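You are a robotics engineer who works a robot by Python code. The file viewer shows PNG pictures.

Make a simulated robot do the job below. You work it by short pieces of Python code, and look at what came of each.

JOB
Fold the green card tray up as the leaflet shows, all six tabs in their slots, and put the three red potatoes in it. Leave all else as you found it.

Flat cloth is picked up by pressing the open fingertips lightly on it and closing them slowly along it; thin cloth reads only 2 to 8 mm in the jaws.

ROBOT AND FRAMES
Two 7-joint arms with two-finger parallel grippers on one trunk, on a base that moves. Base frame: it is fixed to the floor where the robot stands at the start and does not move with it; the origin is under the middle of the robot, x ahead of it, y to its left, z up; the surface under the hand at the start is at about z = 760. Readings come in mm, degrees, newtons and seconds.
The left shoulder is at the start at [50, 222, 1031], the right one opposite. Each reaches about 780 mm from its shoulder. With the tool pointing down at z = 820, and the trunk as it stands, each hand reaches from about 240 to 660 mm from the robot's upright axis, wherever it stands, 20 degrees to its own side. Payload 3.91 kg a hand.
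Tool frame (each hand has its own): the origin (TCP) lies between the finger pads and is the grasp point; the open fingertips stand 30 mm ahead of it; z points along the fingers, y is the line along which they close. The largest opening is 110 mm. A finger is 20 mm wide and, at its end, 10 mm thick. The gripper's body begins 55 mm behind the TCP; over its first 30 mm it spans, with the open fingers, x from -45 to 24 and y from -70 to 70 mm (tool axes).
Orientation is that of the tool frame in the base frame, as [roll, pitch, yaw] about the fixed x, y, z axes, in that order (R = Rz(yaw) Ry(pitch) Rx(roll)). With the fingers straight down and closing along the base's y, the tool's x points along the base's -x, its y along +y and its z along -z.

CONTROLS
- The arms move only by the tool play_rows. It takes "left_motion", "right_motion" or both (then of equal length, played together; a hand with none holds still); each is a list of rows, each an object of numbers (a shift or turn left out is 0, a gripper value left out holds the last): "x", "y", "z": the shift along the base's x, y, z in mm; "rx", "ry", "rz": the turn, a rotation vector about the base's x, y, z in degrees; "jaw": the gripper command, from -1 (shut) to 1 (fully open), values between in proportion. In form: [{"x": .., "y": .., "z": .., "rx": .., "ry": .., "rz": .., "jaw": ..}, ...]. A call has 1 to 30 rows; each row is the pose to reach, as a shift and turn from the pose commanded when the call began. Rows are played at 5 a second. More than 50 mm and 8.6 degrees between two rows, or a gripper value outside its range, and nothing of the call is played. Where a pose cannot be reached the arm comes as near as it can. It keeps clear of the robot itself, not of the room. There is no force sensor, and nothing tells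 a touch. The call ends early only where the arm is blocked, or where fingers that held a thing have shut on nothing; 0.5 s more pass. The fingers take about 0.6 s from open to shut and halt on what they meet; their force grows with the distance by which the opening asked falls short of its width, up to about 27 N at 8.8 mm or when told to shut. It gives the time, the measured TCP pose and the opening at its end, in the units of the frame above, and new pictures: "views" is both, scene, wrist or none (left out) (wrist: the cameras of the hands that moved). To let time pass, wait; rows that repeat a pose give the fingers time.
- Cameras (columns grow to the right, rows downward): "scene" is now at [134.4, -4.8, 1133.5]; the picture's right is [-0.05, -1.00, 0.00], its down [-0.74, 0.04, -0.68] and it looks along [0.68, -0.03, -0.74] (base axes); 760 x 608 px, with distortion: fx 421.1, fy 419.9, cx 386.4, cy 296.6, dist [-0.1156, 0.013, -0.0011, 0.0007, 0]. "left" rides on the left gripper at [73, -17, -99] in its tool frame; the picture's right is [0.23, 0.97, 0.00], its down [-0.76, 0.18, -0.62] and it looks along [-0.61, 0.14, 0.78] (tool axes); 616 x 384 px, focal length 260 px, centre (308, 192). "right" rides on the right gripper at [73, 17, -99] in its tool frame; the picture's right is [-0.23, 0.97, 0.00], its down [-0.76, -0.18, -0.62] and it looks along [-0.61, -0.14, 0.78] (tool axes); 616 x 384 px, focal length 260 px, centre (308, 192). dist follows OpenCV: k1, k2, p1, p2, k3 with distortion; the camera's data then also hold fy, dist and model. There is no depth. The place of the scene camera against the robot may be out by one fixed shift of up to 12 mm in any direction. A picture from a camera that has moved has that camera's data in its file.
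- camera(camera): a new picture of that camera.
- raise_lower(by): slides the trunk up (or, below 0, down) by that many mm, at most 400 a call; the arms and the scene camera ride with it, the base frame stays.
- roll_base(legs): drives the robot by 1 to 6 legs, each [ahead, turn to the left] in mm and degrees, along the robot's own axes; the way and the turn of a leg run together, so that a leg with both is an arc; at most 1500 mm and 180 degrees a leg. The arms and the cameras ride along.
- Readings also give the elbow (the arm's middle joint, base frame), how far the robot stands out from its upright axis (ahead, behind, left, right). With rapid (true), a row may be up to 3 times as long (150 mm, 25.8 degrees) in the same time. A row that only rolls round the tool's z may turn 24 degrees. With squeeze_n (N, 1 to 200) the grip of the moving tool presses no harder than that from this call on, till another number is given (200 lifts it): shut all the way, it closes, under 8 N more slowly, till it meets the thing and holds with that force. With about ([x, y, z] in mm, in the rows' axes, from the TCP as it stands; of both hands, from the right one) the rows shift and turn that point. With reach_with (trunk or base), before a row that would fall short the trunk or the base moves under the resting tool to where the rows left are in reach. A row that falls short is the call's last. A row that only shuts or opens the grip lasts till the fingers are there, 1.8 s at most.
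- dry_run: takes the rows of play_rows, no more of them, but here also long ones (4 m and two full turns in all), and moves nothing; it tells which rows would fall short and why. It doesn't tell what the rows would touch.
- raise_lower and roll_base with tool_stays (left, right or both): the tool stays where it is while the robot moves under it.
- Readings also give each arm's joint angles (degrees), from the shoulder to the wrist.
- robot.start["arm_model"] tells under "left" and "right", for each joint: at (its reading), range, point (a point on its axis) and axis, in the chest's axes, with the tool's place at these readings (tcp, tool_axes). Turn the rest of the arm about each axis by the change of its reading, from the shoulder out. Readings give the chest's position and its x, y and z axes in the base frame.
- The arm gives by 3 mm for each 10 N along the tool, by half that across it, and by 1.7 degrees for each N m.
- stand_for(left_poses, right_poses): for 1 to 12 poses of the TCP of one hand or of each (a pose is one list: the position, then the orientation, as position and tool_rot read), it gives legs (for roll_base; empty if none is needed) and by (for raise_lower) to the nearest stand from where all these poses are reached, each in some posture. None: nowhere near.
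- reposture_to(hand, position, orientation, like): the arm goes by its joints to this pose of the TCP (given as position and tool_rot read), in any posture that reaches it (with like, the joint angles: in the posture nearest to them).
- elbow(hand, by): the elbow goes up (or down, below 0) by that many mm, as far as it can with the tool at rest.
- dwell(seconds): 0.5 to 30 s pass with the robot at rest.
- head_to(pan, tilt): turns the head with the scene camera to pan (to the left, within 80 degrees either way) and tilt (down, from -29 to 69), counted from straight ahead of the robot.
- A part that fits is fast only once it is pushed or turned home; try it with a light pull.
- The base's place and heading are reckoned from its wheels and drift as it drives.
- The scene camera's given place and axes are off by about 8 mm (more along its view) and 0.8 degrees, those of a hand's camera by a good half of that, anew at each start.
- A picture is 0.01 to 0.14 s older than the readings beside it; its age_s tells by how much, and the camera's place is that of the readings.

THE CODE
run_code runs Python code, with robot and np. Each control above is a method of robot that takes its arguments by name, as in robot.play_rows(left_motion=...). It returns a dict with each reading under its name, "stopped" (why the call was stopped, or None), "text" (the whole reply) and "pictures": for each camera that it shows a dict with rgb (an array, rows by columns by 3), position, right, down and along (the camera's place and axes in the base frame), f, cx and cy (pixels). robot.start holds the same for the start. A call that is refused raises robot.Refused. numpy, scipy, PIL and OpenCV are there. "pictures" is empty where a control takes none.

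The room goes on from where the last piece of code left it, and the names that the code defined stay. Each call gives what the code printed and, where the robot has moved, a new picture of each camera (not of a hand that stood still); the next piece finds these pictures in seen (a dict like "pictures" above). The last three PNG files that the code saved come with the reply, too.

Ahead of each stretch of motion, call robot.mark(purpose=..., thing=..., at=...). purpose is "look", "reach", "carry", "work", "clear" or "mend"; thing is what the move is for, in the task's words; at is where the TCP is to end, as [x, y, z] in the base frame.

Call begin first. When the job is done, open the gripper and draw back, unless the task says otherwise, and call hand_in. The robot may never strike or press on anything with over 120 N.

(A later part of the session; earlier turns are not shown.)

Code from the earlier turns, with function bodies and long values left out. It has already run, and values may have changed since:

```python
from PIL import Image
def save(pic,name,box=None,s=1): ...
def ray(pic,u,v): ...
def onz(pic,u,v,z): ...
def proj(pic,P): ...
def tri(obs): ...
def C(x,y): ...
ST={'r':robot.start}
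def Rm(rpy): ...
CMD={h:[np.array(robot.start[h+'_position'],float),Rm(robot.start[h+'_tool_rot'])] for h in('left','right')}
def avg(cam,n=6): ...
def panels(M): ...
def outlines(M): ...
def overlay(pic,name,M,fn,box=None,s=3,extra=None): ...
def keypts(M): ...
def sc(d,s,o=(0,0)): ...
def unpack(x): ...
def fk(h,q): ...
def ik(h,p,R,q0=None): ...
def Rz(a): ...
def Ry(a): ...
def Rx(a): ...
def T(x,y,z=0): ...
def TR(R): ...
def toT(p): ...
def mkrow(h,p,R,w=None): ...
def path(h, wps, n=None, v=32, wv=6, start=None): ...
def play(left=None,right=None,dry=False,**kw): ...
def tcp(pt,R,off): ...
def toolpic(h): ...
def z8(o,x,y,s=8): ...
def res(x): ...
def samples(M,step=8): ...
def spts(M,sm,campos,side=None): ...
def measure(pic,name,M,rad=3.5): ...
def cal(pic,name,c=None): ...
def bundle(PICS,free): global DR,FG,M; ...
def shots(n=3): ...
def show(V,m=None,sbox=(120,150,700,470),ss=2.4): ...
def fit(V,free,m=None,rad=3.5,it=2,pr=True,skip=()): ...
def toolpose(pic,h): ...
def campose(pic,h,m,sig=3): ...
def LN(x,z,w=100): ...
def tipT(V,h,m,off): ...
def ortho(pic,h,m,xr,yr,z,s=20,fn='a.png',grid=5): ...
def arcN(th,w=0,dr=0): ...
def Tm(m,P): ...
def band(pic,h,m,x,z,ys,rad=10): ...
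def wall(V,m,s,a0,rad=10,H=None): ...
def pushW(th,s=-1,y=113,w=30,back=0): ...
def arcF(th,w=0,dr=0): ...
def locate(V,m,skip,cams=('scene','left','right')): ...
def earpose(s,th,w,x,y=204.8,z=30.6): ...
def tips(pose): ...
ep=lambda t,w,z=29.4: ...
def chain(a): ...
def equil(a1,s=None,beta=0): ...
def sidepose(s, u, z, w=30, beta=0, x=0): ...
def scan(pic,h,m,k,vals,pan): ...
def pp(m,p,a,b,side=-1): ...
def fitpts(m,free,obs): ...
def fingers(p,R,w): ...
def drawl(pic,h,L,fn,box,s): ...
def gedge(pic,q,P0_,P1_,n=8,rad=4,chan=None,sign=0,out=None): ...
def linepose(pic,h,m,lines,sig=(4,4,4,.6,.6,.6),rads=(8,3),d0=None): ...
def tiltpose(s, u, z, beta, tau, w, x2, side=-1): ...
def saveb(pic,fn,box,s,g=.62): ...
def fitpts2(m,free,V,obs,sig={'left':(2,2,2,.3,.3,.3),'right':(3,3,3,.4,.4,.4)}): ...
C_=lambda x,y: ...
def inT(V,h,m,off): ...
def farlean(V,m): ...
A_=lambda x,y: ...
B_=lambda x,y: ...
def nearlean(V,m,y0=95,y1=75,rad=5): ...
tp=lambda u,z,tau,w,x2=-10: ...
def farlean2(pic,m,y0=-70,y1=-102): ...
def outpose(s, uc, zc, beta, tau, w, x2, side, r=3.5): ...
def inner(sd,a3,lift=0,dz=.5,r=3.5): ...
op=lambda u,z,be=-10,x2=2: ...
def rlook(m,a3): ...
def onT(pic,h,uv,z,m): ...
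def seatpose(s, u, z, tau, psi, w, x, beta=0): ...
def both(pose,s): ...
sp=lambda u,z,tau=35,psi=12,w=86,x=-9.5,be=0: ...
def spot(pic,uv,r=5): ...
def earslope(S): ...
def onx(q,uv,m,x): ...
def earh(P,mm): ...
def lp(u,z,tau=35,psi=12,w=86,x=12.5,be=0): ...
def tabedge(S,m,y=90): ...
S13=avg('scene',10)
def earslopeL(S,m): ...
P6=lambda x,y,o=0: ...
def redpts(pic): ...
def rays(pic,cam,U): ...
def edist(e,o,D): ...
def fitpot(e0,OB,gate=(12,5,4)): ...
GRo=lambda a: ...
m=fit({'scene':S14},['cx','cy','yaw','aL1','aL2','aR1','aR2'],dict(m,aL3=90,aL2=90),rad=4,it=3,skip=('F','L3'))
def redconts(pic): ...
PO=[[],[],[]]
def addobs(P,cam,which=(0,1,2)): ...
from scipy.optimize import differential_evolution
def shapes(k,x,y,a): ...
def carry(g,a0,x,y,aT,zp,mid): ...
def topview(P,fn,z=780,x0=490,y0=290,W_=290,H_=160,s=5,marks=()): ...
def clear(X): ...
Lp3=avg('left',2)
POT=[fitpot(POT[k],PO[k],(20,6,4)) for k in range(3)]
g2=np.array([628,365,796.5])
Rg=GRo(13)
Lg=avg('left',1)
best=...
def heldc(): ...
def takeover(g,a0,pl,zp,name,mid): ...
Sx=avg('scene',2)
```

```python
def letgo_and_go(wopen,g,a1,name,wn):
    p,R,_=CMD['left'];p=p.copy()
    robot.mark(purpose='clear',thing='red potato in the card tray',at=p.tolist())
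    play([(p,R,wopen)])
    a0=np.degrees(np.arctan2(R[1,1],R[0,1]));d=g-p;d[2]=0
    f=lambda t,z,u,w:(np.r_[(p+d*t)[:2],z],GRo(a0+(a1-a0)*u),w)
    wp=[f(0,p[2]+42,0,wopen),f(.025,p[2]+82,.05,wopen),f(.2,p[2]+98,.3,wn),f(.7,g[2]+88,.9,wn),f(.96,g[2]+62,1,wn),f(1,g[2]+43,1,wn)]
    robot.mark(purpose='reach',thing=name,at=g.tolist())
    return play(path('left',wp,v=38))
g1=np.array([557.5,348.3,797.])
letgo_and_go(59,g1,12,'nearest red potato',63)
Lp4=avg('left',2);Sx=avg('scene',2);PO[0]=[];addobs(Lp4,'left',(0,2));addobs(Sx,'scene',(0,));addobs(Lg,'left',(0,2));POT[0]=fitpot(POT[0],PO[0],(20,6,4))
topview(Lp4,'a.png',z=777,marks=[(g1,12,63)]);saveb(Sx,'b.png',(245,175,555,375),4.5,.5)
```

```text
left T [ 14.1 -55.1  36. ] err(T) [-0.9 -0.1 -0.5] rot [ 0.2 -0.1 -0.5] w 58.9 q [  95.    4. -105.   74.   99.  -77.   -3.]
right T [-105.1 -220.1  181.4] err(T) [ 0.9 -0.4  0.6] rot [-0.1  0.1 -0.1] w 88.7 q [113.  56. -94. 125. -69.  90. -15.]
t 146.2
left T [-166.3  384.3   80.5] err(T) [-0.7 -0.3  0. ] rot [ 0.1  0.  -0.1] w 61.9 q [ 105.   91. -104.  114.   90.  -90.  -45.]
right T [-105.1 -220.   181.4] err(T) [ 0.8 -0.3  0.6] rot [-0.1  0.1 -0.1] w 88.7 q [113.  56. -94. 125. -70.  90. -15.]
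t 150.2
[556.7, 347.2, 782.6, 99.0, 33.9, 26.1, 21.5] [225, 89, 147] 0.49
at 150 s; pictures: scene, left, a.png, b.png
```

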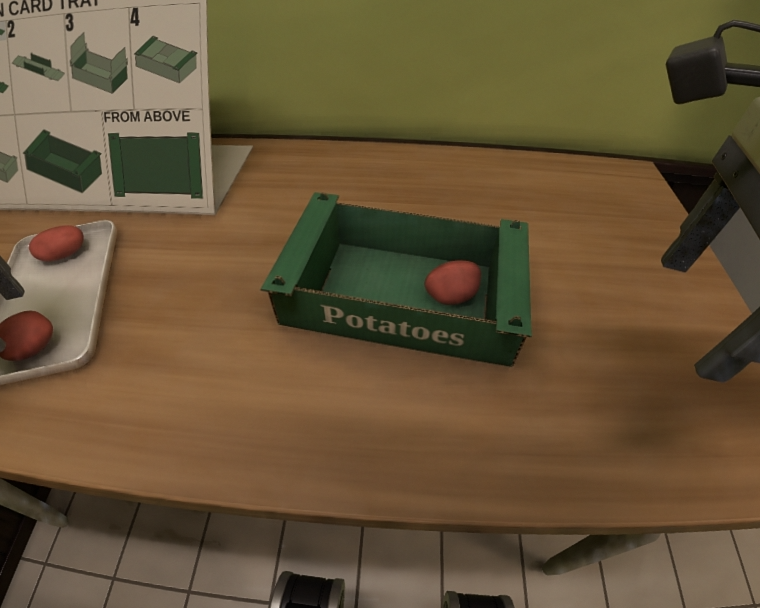

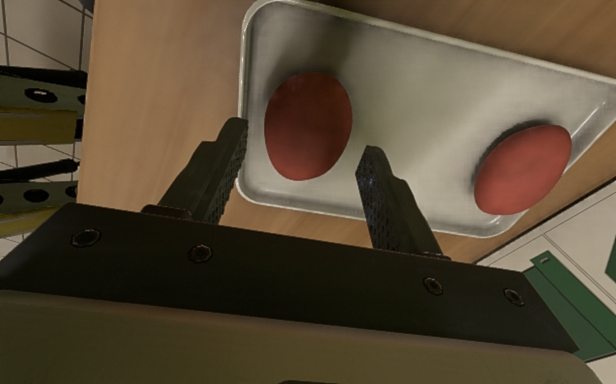

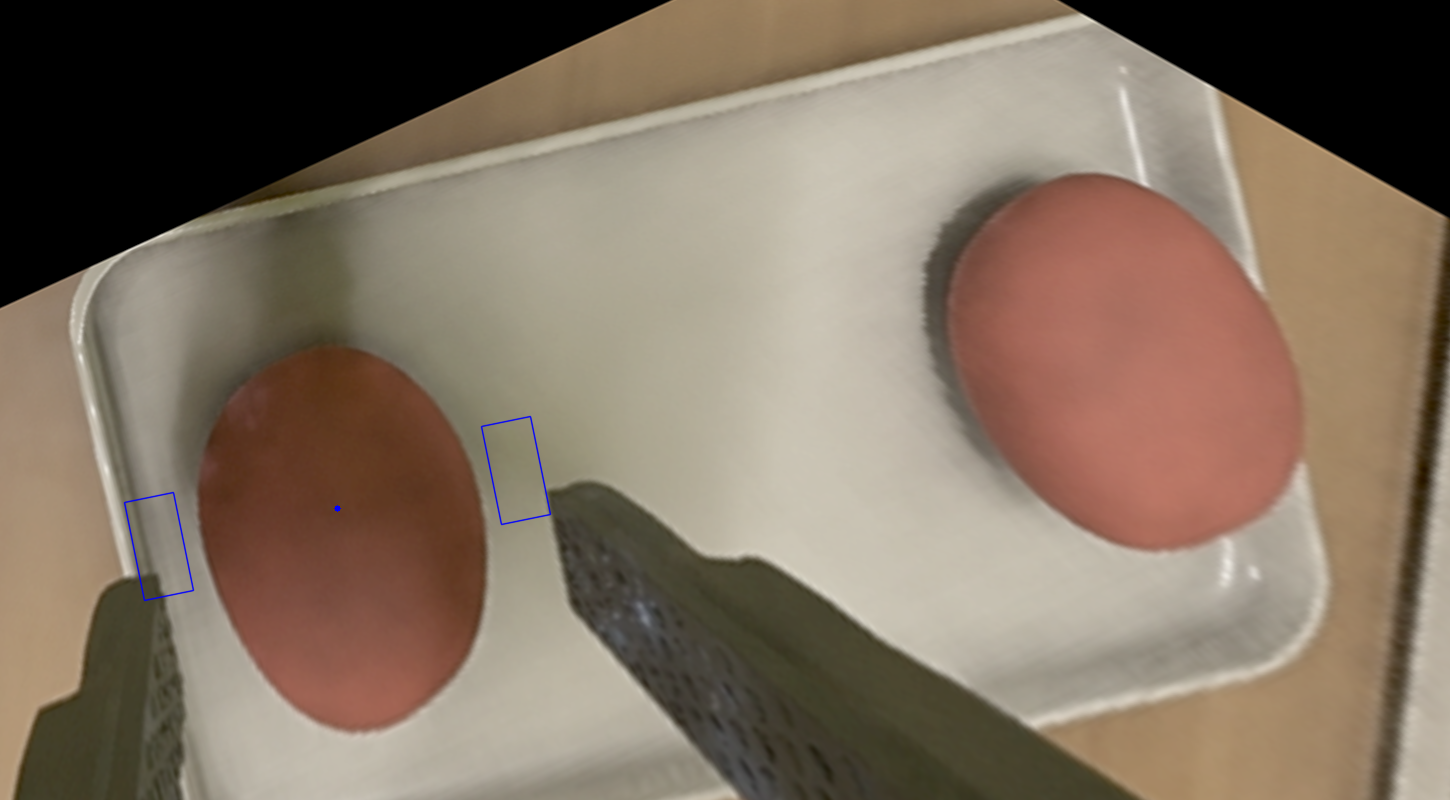

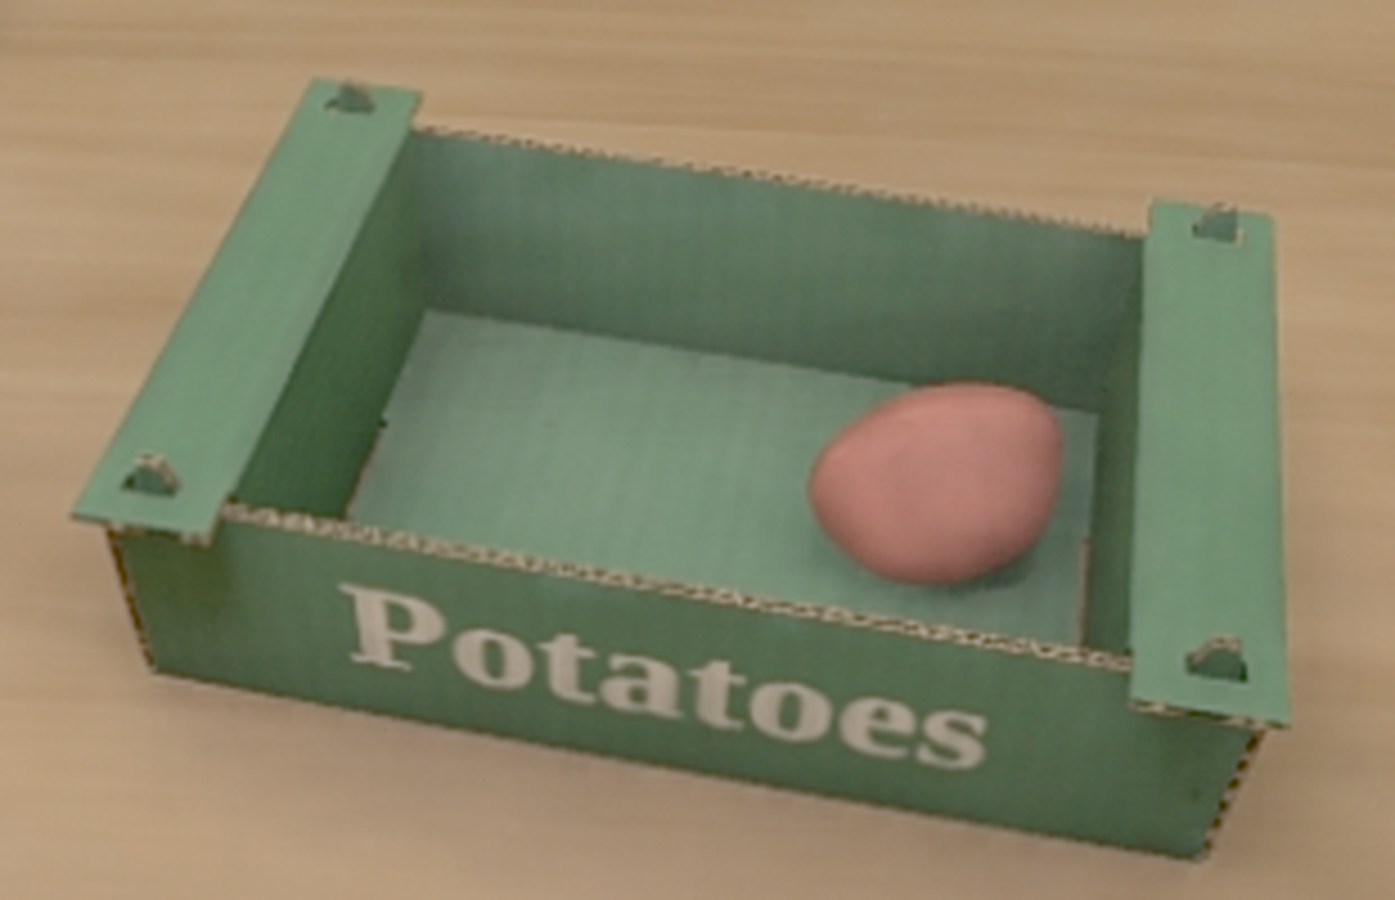

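```python
dv=np.array([np.cos(np.radians(12)),np.sin(np.radians(12)),0]);Rg=GRo(12);gb=np.array([557.7,347.6,797.]);g1=gb+5*dv
play([(gb+1.5*dv+[0,0,30],Rg,63),(gb+3*dv+[0,0,17],Rg,63),(gb+4.5*dv+[0,0,7],Rg,63),(g1,Rg,63)])
play([(g1,Rg,0)])
Lg=avg('left',1);saveb(Lg,'a.png',(0,0,616,300),2.2,.7)
```

```text
left T [-160.4  387.1   37.4] err(T) [ 0.3  0.8 -0.1] rot [ 0.1  0.  -0. ] w 61.9 q [ 100.   90. -108.  112.   87.  -82.  -45.]
right T [-105.1 -220.   181.4] err(T) [ 0.8 -0.3  0.6] rot [-0.1  0.1 -0.1] w 88.7 q [113.  56. -94. 125. -70.  90. -15.]
t 151.4
left T [-161.3  387.1   37. ] err(T) [-0.5  0.8 -0.5] rot [ 0.1  0.  -0. ] w 53.2 q [ 100.   90. -108.  112.   87.  -82.  -45.]
right T [-105.1 -220.1  181.4] err(T) [ 0.9 -0.4  0.6] rot [-0.1  0.1 -0.1] w 88.7 q [113.  56. -94. 125. -70.  90. -15.]
t 151.9
at 152 s; pictures: scene, left, a.png
```

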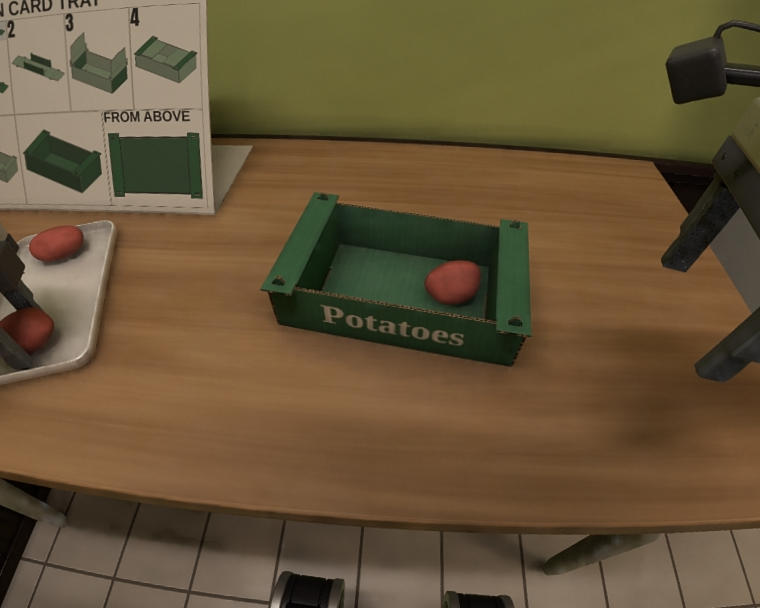

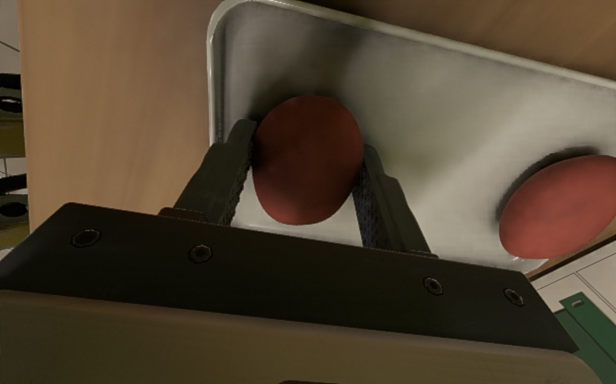

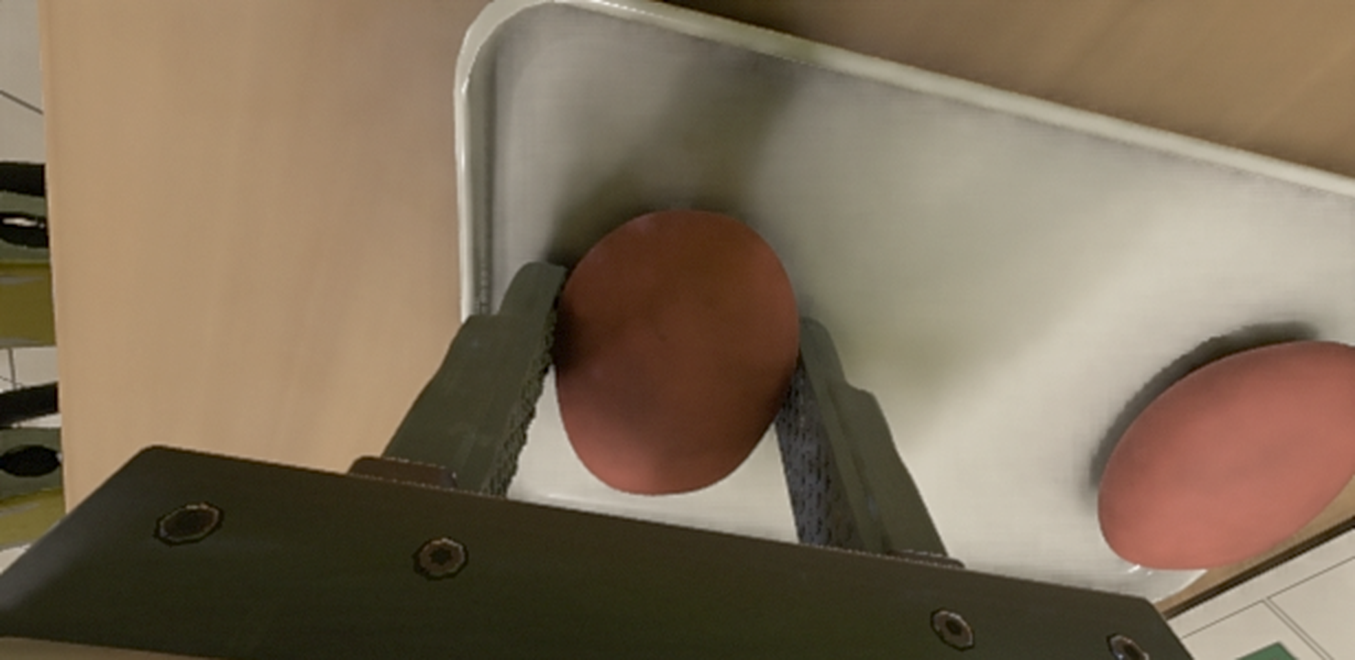

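```python
rows=carry(g1,12,-27,4,58,796.5,.87);print([toT(r_[0]).round().tolist() for r_ in rows])
txt=robot.dry_run(left_motion=[mkrow('left',a,b) for a,b,_ in rows])['text'];print(txt)
if 'every row' in txt:
    rest=takeover(g1,12,(-27,4,58),796.5,'nearest red potato',.87)
Sx=avg('scene',2);saveb(Sx,'a.png',(245,175,555,375),4.5,.5)
```

```text
[[-161.0, 386.0, 55.0], [-159.0, 382.0, 75.0], [-154.0, 368.0, 97.0], [-148.0, 350.0, 111.0], [-139.0, 324.0, 124.0], [-128.0, 293.0, 133.0], [-117.0, 261.0, 136.0], [-105.0, 227.0, 137.0], [-93.0, 192.0, 138.0], [-81.0, 157.0, 139.0], [-69.0, 123.0, 139.0], [-58.0, 92.0, 139.0], [-48.0, 63.0, 139.0], [-39.0, 38.0, 134.0], [-31.0, 16.0, 114.0], [-28.0, 8.0, 95.0], [-27.0, 5.0, 74.0], [-27.0, 4.0, 55.0], [-27.0, 4.0, 44.0], [-27.0, 4.0, 39.0], [-27.0, 4.0, 37.0]]
every row is in reach
left T [-160.9  385.5   55.9] err(T) [-0.2 -0.8  0.8] rot [ 0.1  0.  -0. ] w 53.0 q [ 101.   90. -106.  113.   88.  -86.  -45.]
right T [-105.1 -220.   181.4] err(T) [ 0.8 -0.3  0.6] rot [-0.1  0.1 -0.1] w 88.7 q [113.  56. -94. 125. -70.  90. -15.]
t 152.9
[305.  158.9] [305.5 159.6] 53.2 53.0
left T [-27.    4.1  36.6] err(T) [ 0.   0.1 -0.4] rot [ 0.   0.2 -0.5] w 53.0 q [  94.   18. -103.   93.   94.  -78.   35.]
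right T [-105.1 -220.   181.3] err(T) [ 0.8 -0.3  0.5] rot [-0.1  0.4 -0. ] w 88.7 q [113.  56. -94. 126. -70.  90. -15.]
t 157.3
[294. 177.]
at 157 s; pictures: scene, left, a.png
```

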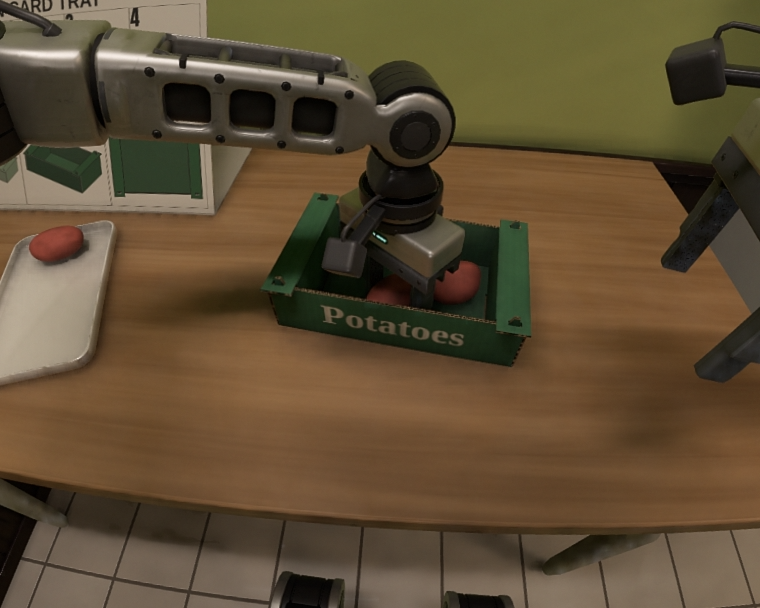

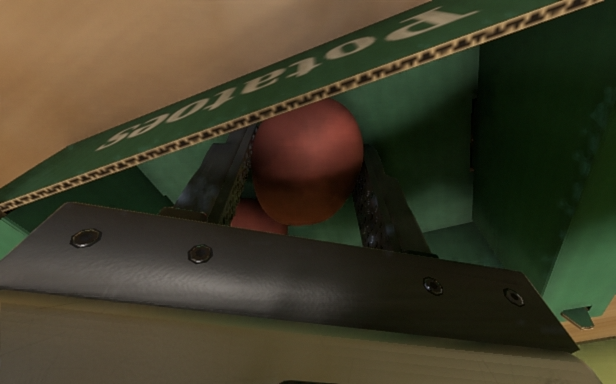

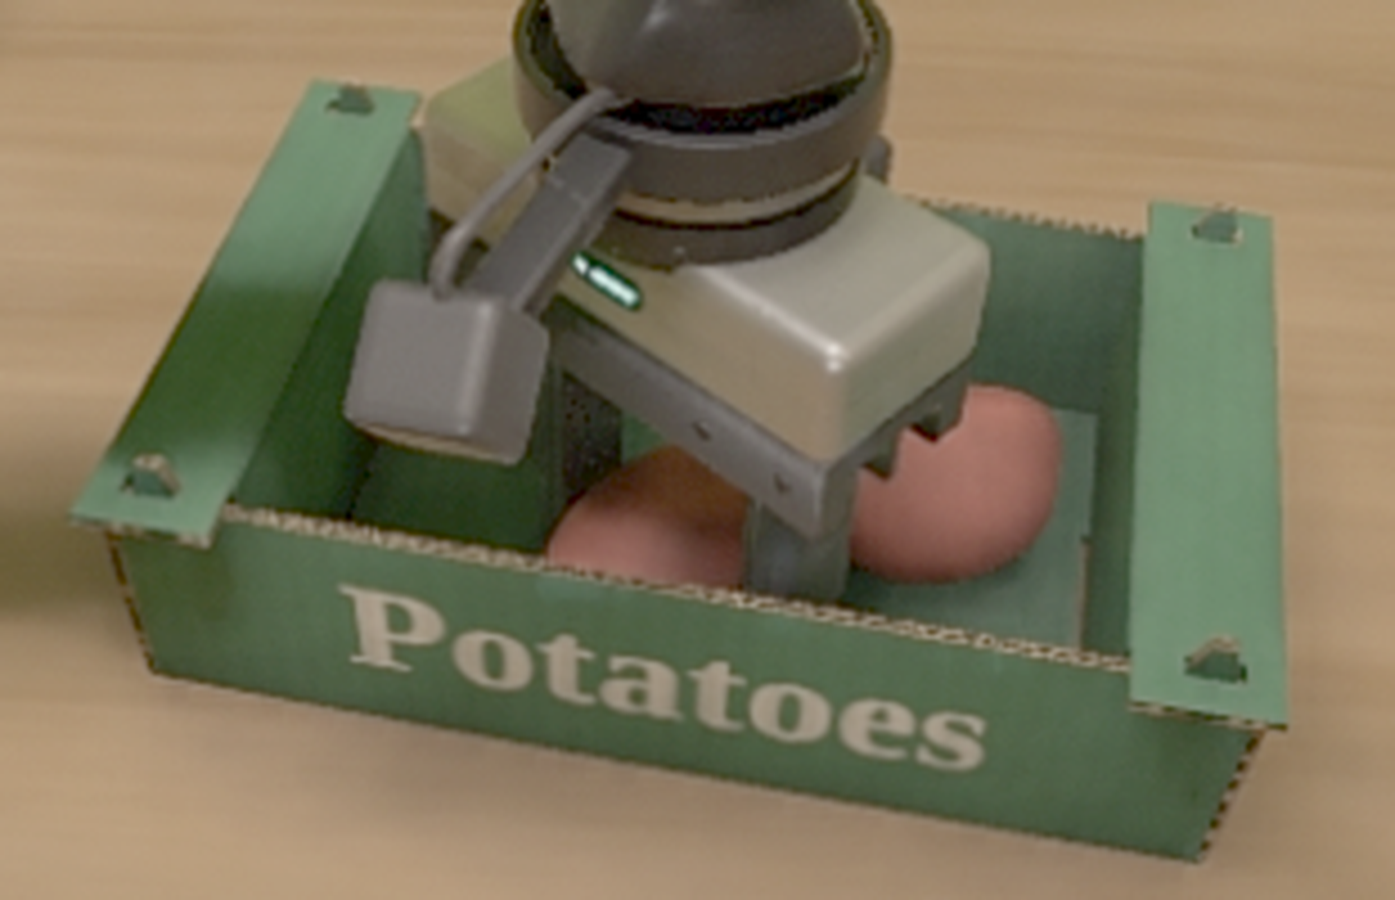

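```python
g3=np.array([709.5,380.4,796.5])
txt=robot.dry_run(left_motion=[mkrow('left',g3+[0,0,90],GRo(16)),mkrow('left',g3,GRo(16))])['text'];print(txt)
if 'every row' in txt:
    letgo_and_go(62,g3,16,'last red potato',62)
    Lp5=avg('left',2);Sx=avg('scene',2);PO[2]=[];addobs(Lp5,'left',(2,));addobs(Sx,'scene',(2,));addobs(Lp3,'left',(2,));POT[2]=fitpot(POT[2],PO[2],(20,6,4))
    topview(Lp5,'a.png',z=776,x0=600,y0=310,W_=200,marks=[(g3,16,62)]);saveb(Sx,'b.png',(245,175,555,375),4.5,.5)
```

```text
every row is in reach
left T [-26.8   4.   36.5] err(T) [ 0.2 -0.  -0.5] rot [0.  0.2 0.1] w 62.0 q [  94.   18. -103.   93.   94.  -78.   36.]
right T [-105.1 -220.1  181.4] err(T) [ 0.9 -0.4  0.6] rot [-0.1  0.3 -0. ] w 88.7 q [113.  56. -94. 126. -70.  90. -15.]
t 157.9
left T [-28.8 457.8  79.4] err(T) [-1.   1.3 -0.6] rot [ 0.1 -0.2 -0. ] w 62.0 q [ 96.  65. -99.  70.  94. -87. -60.]
right T [-105.1 -220.   181.4] err(T) [ 0.8 -0.3  0.6] rot [-0.1  0.3 -0. ] w 88.7 q [113.  56. -94. 125. -70.  90. -15.]
t 161.9
[710.3, 379.9, 779.1, 104.8, 36.6, 24.8, 18.3] [198, 83, 155] 0.47
at 162 s; pictures: scene, left, a.png, b.png
```

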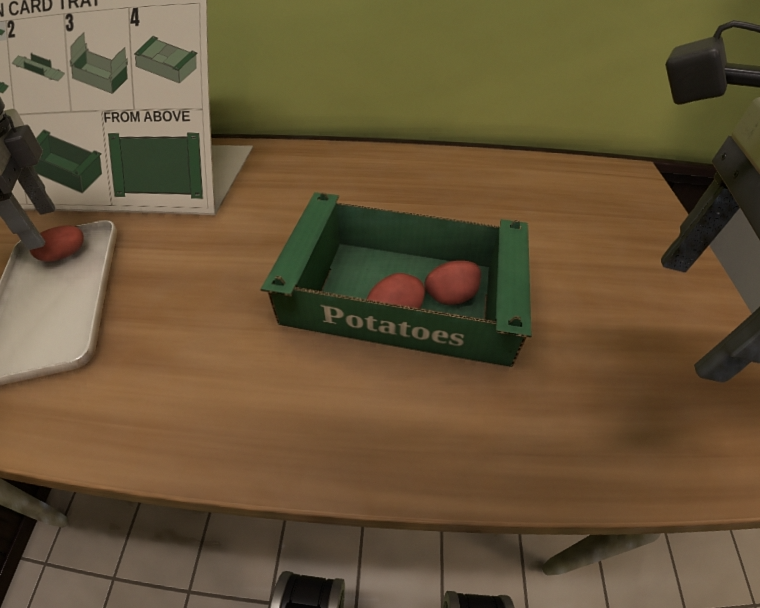

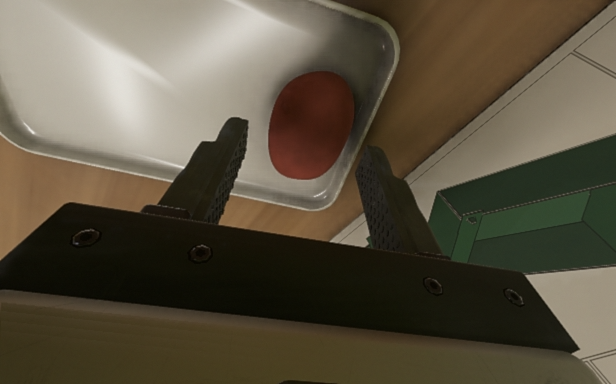

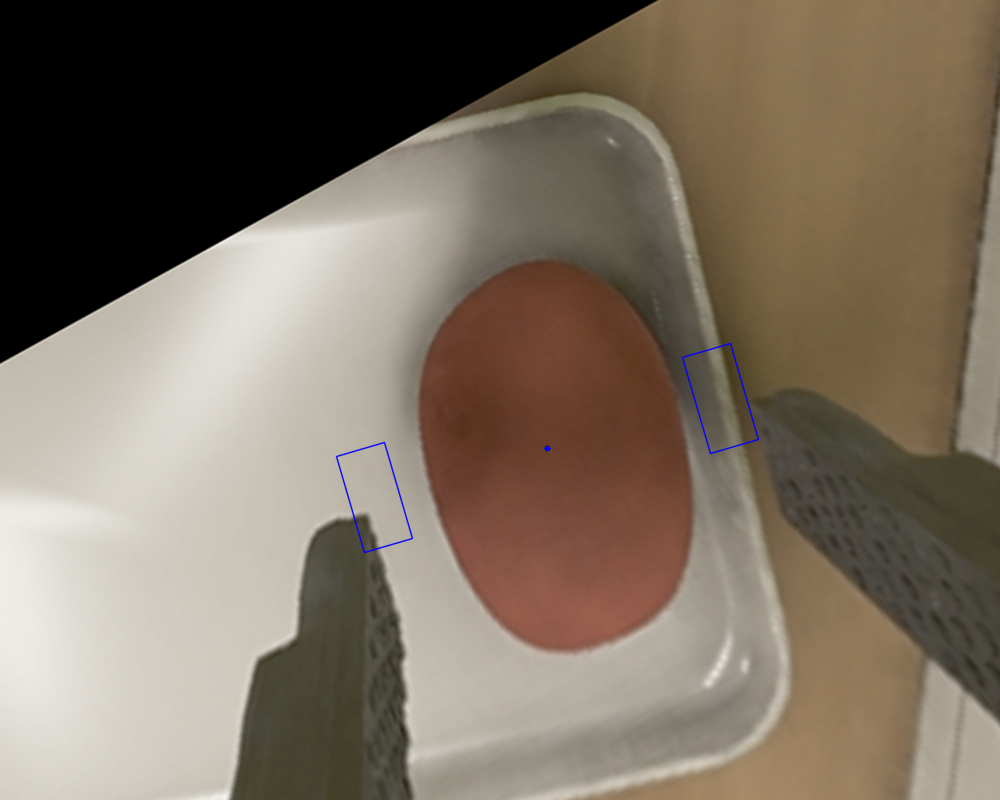

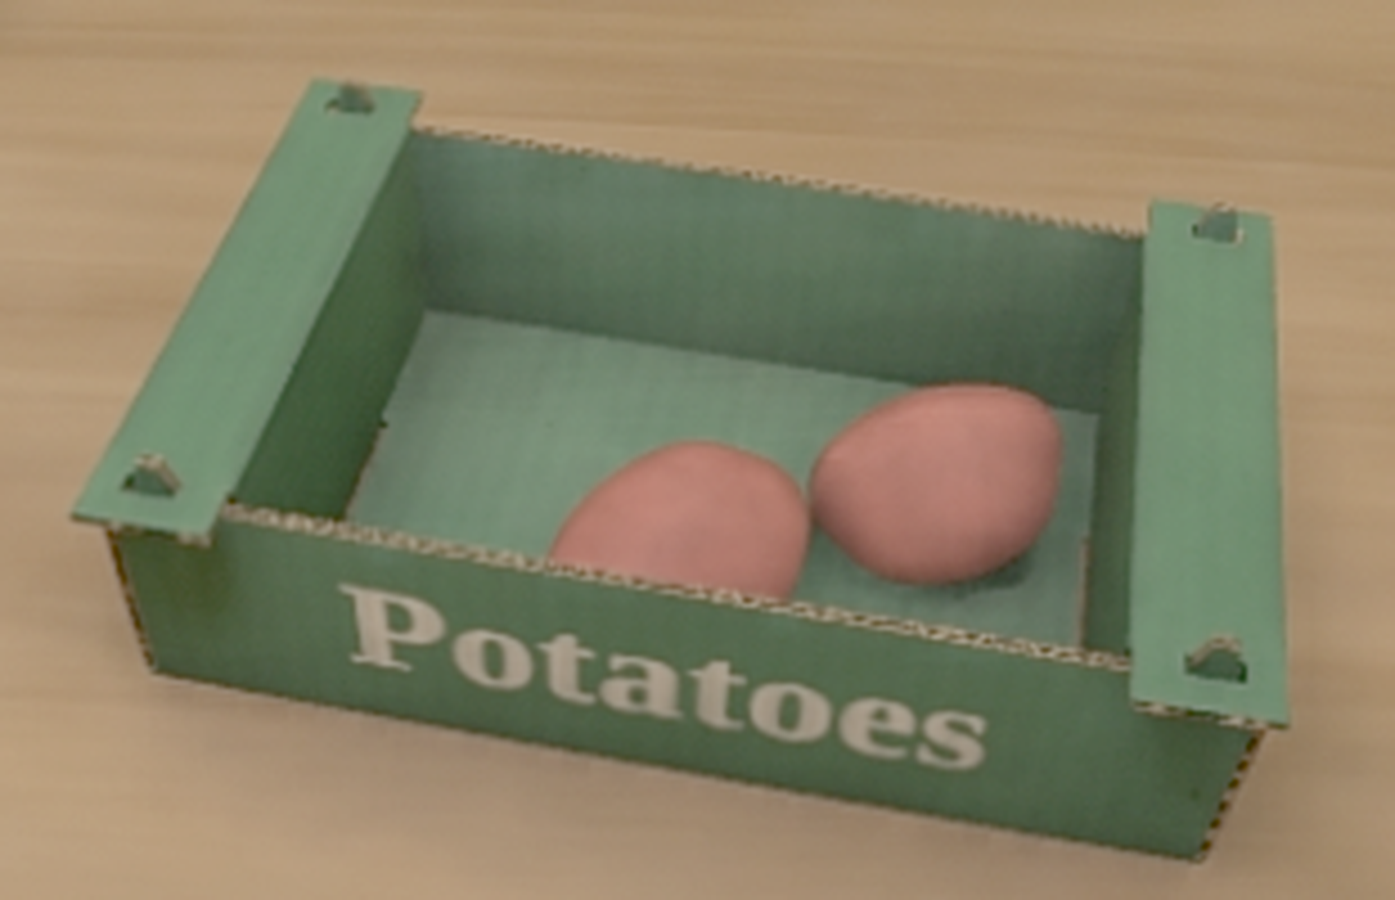

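```python
dv=np.array([np.cos(np.radians(15)),np.sin(np.radians(15)),0]);Rg=GRo(15);gb=np.array([709.8,379.5,796.5]);g3=gb-11*dv
play([(gb-1*dv+[0,0,29],Rg,62),(gb-2.5*dv+[0,0,14.5],Rg,62),(gb-7.5*dv+[0,0,11],Rg,62),(gb-10*dv+[0,0,5.5],Rg,62),(g3,Rg,62)])
play([(g3,Rg,0)])
Lg=avg('left',1);saveb(Lg,'a.png',(0,0,616,300),2.2,.7)
```

```text
left T [-38.8 451.2  37.2] err(T) [-2.1  1.1  0.2] rot [ 0.1 -0.1 -0. ] w 62.0 q [  93.   66. -103.   73.   94.  -81.  -60.]
right T [-105.1 -220.   181.4] err(T) [ 0.8 -0.3  0.6] rot [-0.1  0.3 -0. ] w 88.7 q [113.  56. -94. 125. -69.  90. -15.]
t 163.3
left T [-37.9 451.1  37.7] err(T) [-1.2  1.   0.7] rot [ 0.1  0.1 -0.2] w 50.7 q [  94.   66. -103.   73.   94.  -81.  -60.]
right T [-105.1 -220.   181.4] err(T) [ 0.8 -0.3  0.6] rot [-0.1  0.3 -0. ] w 88.7 q [113.  56. -94. 125. -69.  90. -15.]
t 164.1
at 164 s; pictures: scene, left, a.png
```

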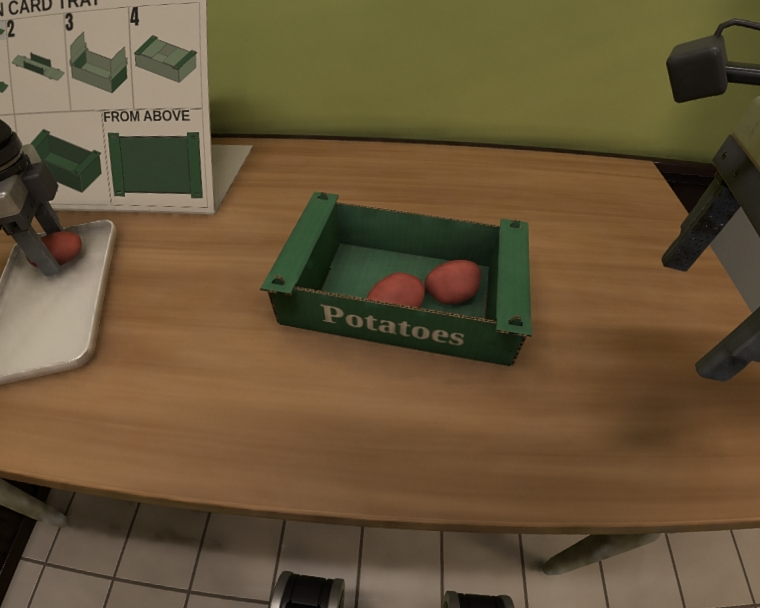

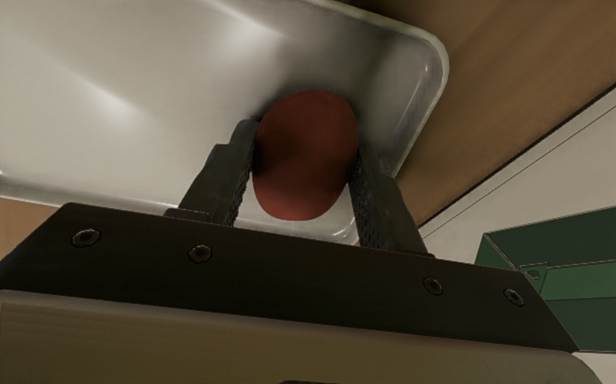

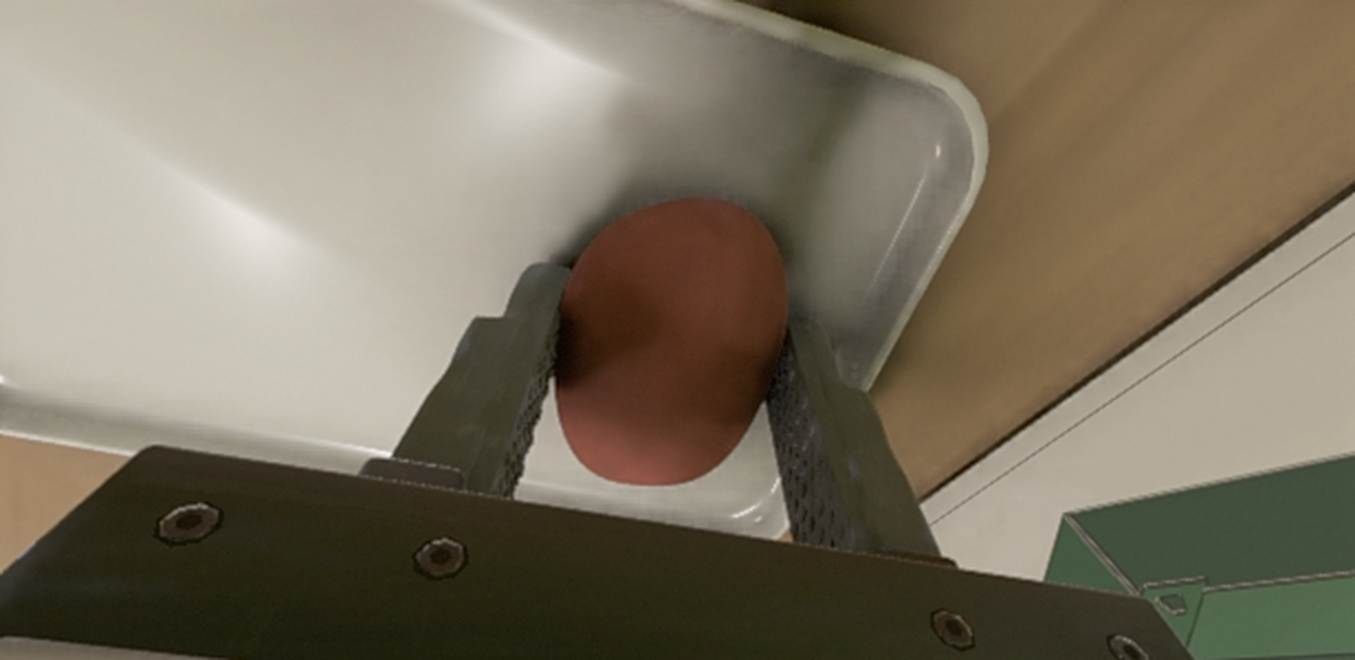

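```python
rows=carry(g3,15,17,48,0,796.3,.92);print([toT(r_[0]).round().tolist() for r_ in rows])
txt=robot.dry_run(left_motion=[mkrow('left',a,b) for a,b,_ in rows])['text'];print(txt)
if 'every row' in txt:
    rest=takeover(g3,15,(17,48,0),796.3,'last red potato',.92)
Sx=avg('scene',2);saveb(Sx,'a.png',(245,175,555,375),4.5,.5)
```

```text
[[-37.0, 450.0, 54.0], [-36.0, 447.0, 73.0], [-35.0, 434.0, 94.0], [-32.0, 416.0, 108.0], [-29.0, 391.0, 120.0], [-25.0, 361.0, 130.0], [-20.0, 328.0, 135.0], [-16.0, 295.0, 136.0], [-11.0, 259.0, 137.0], [-6.0, 221.0, 138.0], [-1.0, 185.0, 138.0], [3.0, 151.0, 139.0], [7.0, 120.0, 139.0], [11.0, 95.0, 139.0], [14.0, 74.0, 137.0], [16.0, 58.0, 114.0], [17.0, 52.0, 92.0], [17.0, 49.0, 72.0], [17.0, 48.0, 55.0], [17.0, 48.0, 44.0], [17.0, 48.0, 39.0], [17.0, 48.0, 37.0]]
every row is in reach
left T [-37.5 450.5  53.5] err(T) [-0.7  0.4 -0.3] rot [ 0.1  0.1 -0.2] w 50.7 q [  95.   67. -102.   73.   94.  -83.  -59.]
right T [-105.1 -220.1  181.4] err(T) [ 0.9 -0.4  0.6] rot [-0.1  0.3 -0. ] w 88.7 q [113.  56. -94. 125. -69.  90. -15.]
t 164.9
[305.4 155.5] [304.  155.3] 50.7 50.7
left T [15.2 48.1 37.6] err(T) [-1.8  0.1  0.8] rot [ 0.1 -0.2 -0.2] w 50.7 q [  92.   22. -101.   84.   92.  -80.  -34.]
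right T [-105.1 -220.1  181.4] err(T) [ 0.9 -0.4  0.6] rot [-0.1  0.3 -0. ] w 88.7 q [113.  56. -94. 126. -70.  90. -15.]
t 169.4
[292.3 167. ]
at 169 s; pictures: scene, left, a.png
```

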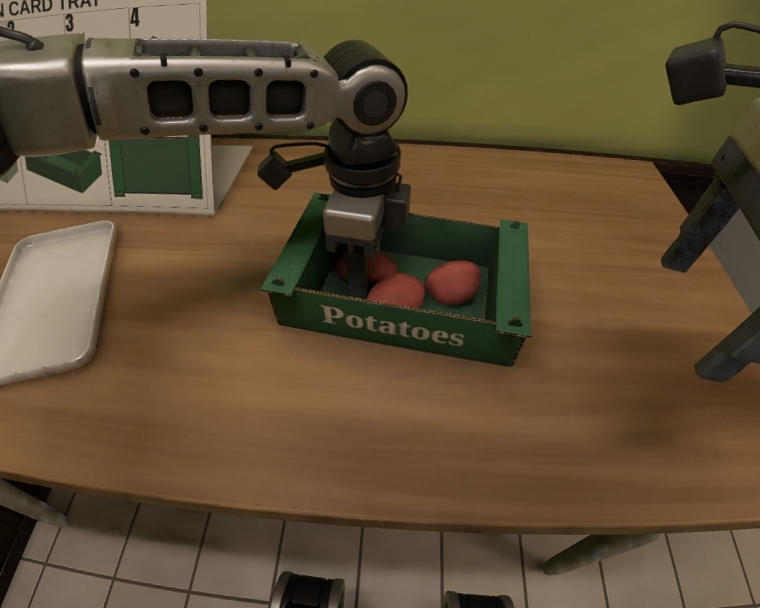

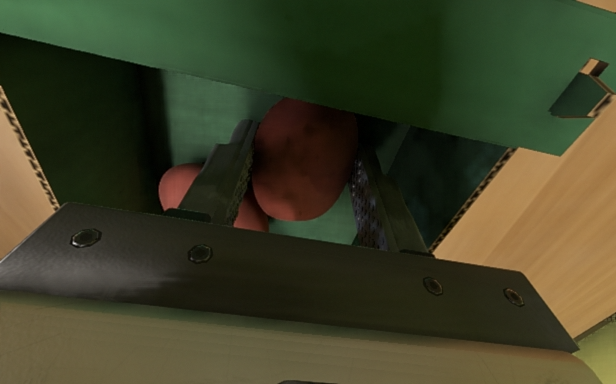

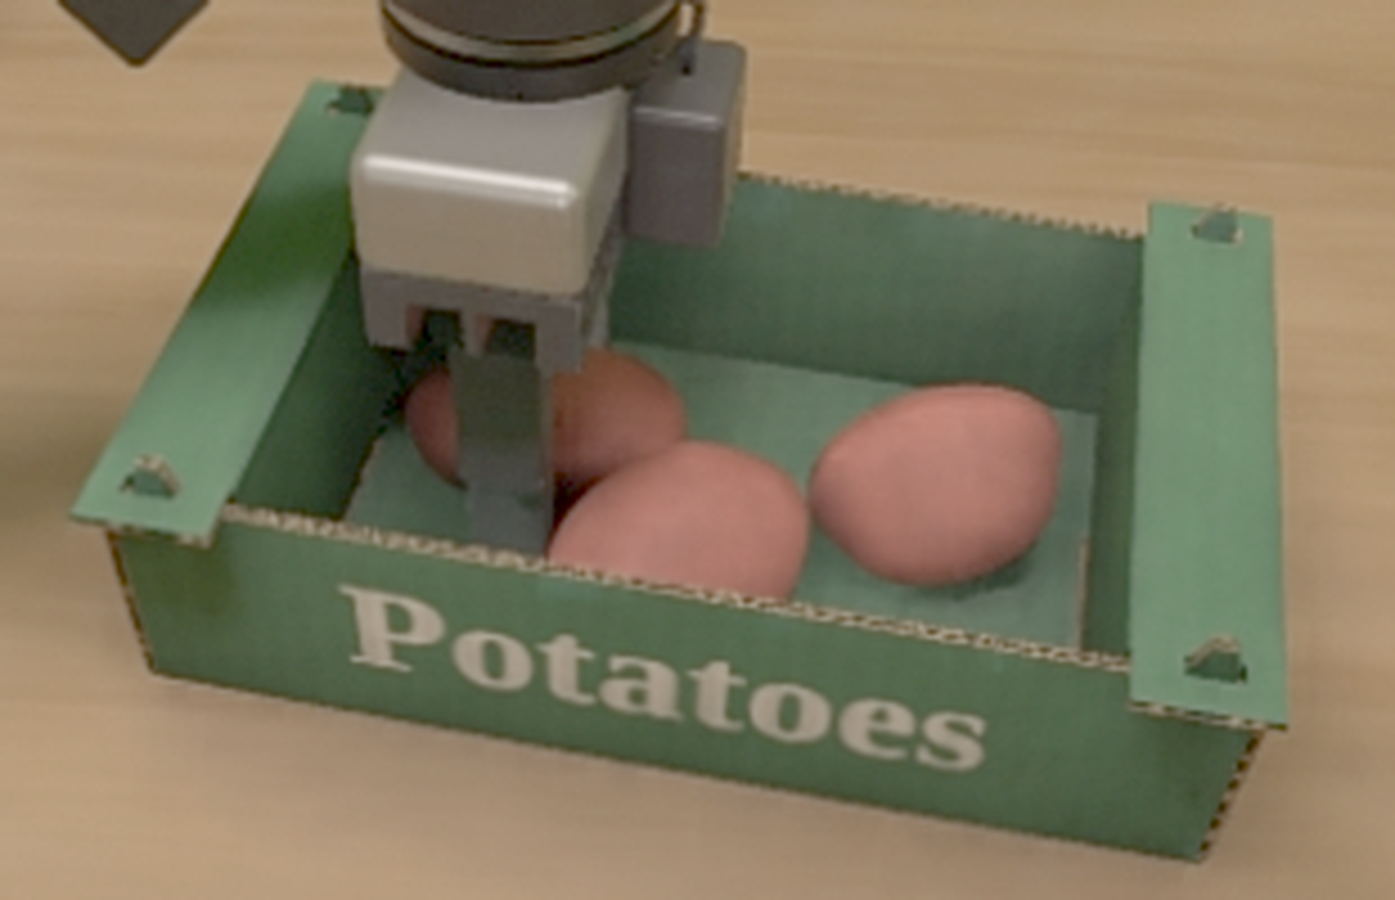

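```python
p,R,_=CMD['left'];p=p.copy();e=T(-65,165,195)
robot.mark(purpose='clear',thing='last red potato and the green card tray',at=e.tolist())
play([(p,R,60)])
play(path('left',[(p+[0,0,45],R,60),(T(10,58,125),R,64),(e,R,95)],v=34),squeeze_n=200)
SF=avg('scene',10);LF=avg('left',4)
m=fit({'scene':SF},['cx','cy','yaw','aL1','aL2','aR1','aR2'],dict(m,aL3=90,aR3=90),rad=4,it=3,skip=('F','L3','R3'))
earslopeL(SF,m);print(earslope(SF))
saveb(SF,'a.png',(245,175,555,375),4.5,.5)
ims=[(255*(SF['rgb'][250:325,x:x+75]/255.)**.45).astype(np.uint8) for x in(295,460)]
Image.fromarray(np.hstack(ims)).resize((150*9,75*9),Image.LANCZOS).save('b.png')
ims=[(255*(P['rgb'][130:400,0:260]/255.)**.7).astype(np.uint8) for P in(S13,SF)]
Image.fromarray(np.hstack(ims)).resize((520*2,270*2),Image.LANCZOS).save('c.png')
```

```text
left T [15.3 48.  37.6] err(T) [-1.7 -0.   0.8] rot [ 0.1 -0.2 -0.2] w 59.7 q [  92.   22. -100.   84.   92.  -80.  -34.]
right T [-105.1 -220.   181.4] err(T) [ 0.8 -0.3  0.6] rot [-0.1  0.3 -0. ] w 88.7 q [113.  56. -94. 126. -70.  90. -15.]
t 169.9
left T [-66.7 165.  195.4] err(T) [-1.7 -0.   0.4] rot [-0.1  0.1 -0.2] w 94.8 q [109.  48. -91. 106. 106. -99. -37.]
right T [-105.1 -220.1  181.3] err(T) [ 0.9 -0.4  0.5] rot [-0.1  0.4 -0. ] w 88.7 q [113.  56. -94. 125. -70.  90. -15.]
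t 172.4
{'scene': 51} 0.95 {'cx': (612.89, 0.66), 'cy': (-66.66, 0.75), 'yaw': (-15.75, 0.12), 'aL1': (88.66, 0.3), 'aL2': (91.04, 1.4), 'aR1': (89.65, 0.26), 'aR2': (92.65, 1.48)}
0.171 0.1 model flat,1mm,2mm [0.175, 0.15, 0.126]
([0.174, 330.665], np.float64(0.67))
at 172 s; pictures: scene, left, a.png, b.png, c.png
```

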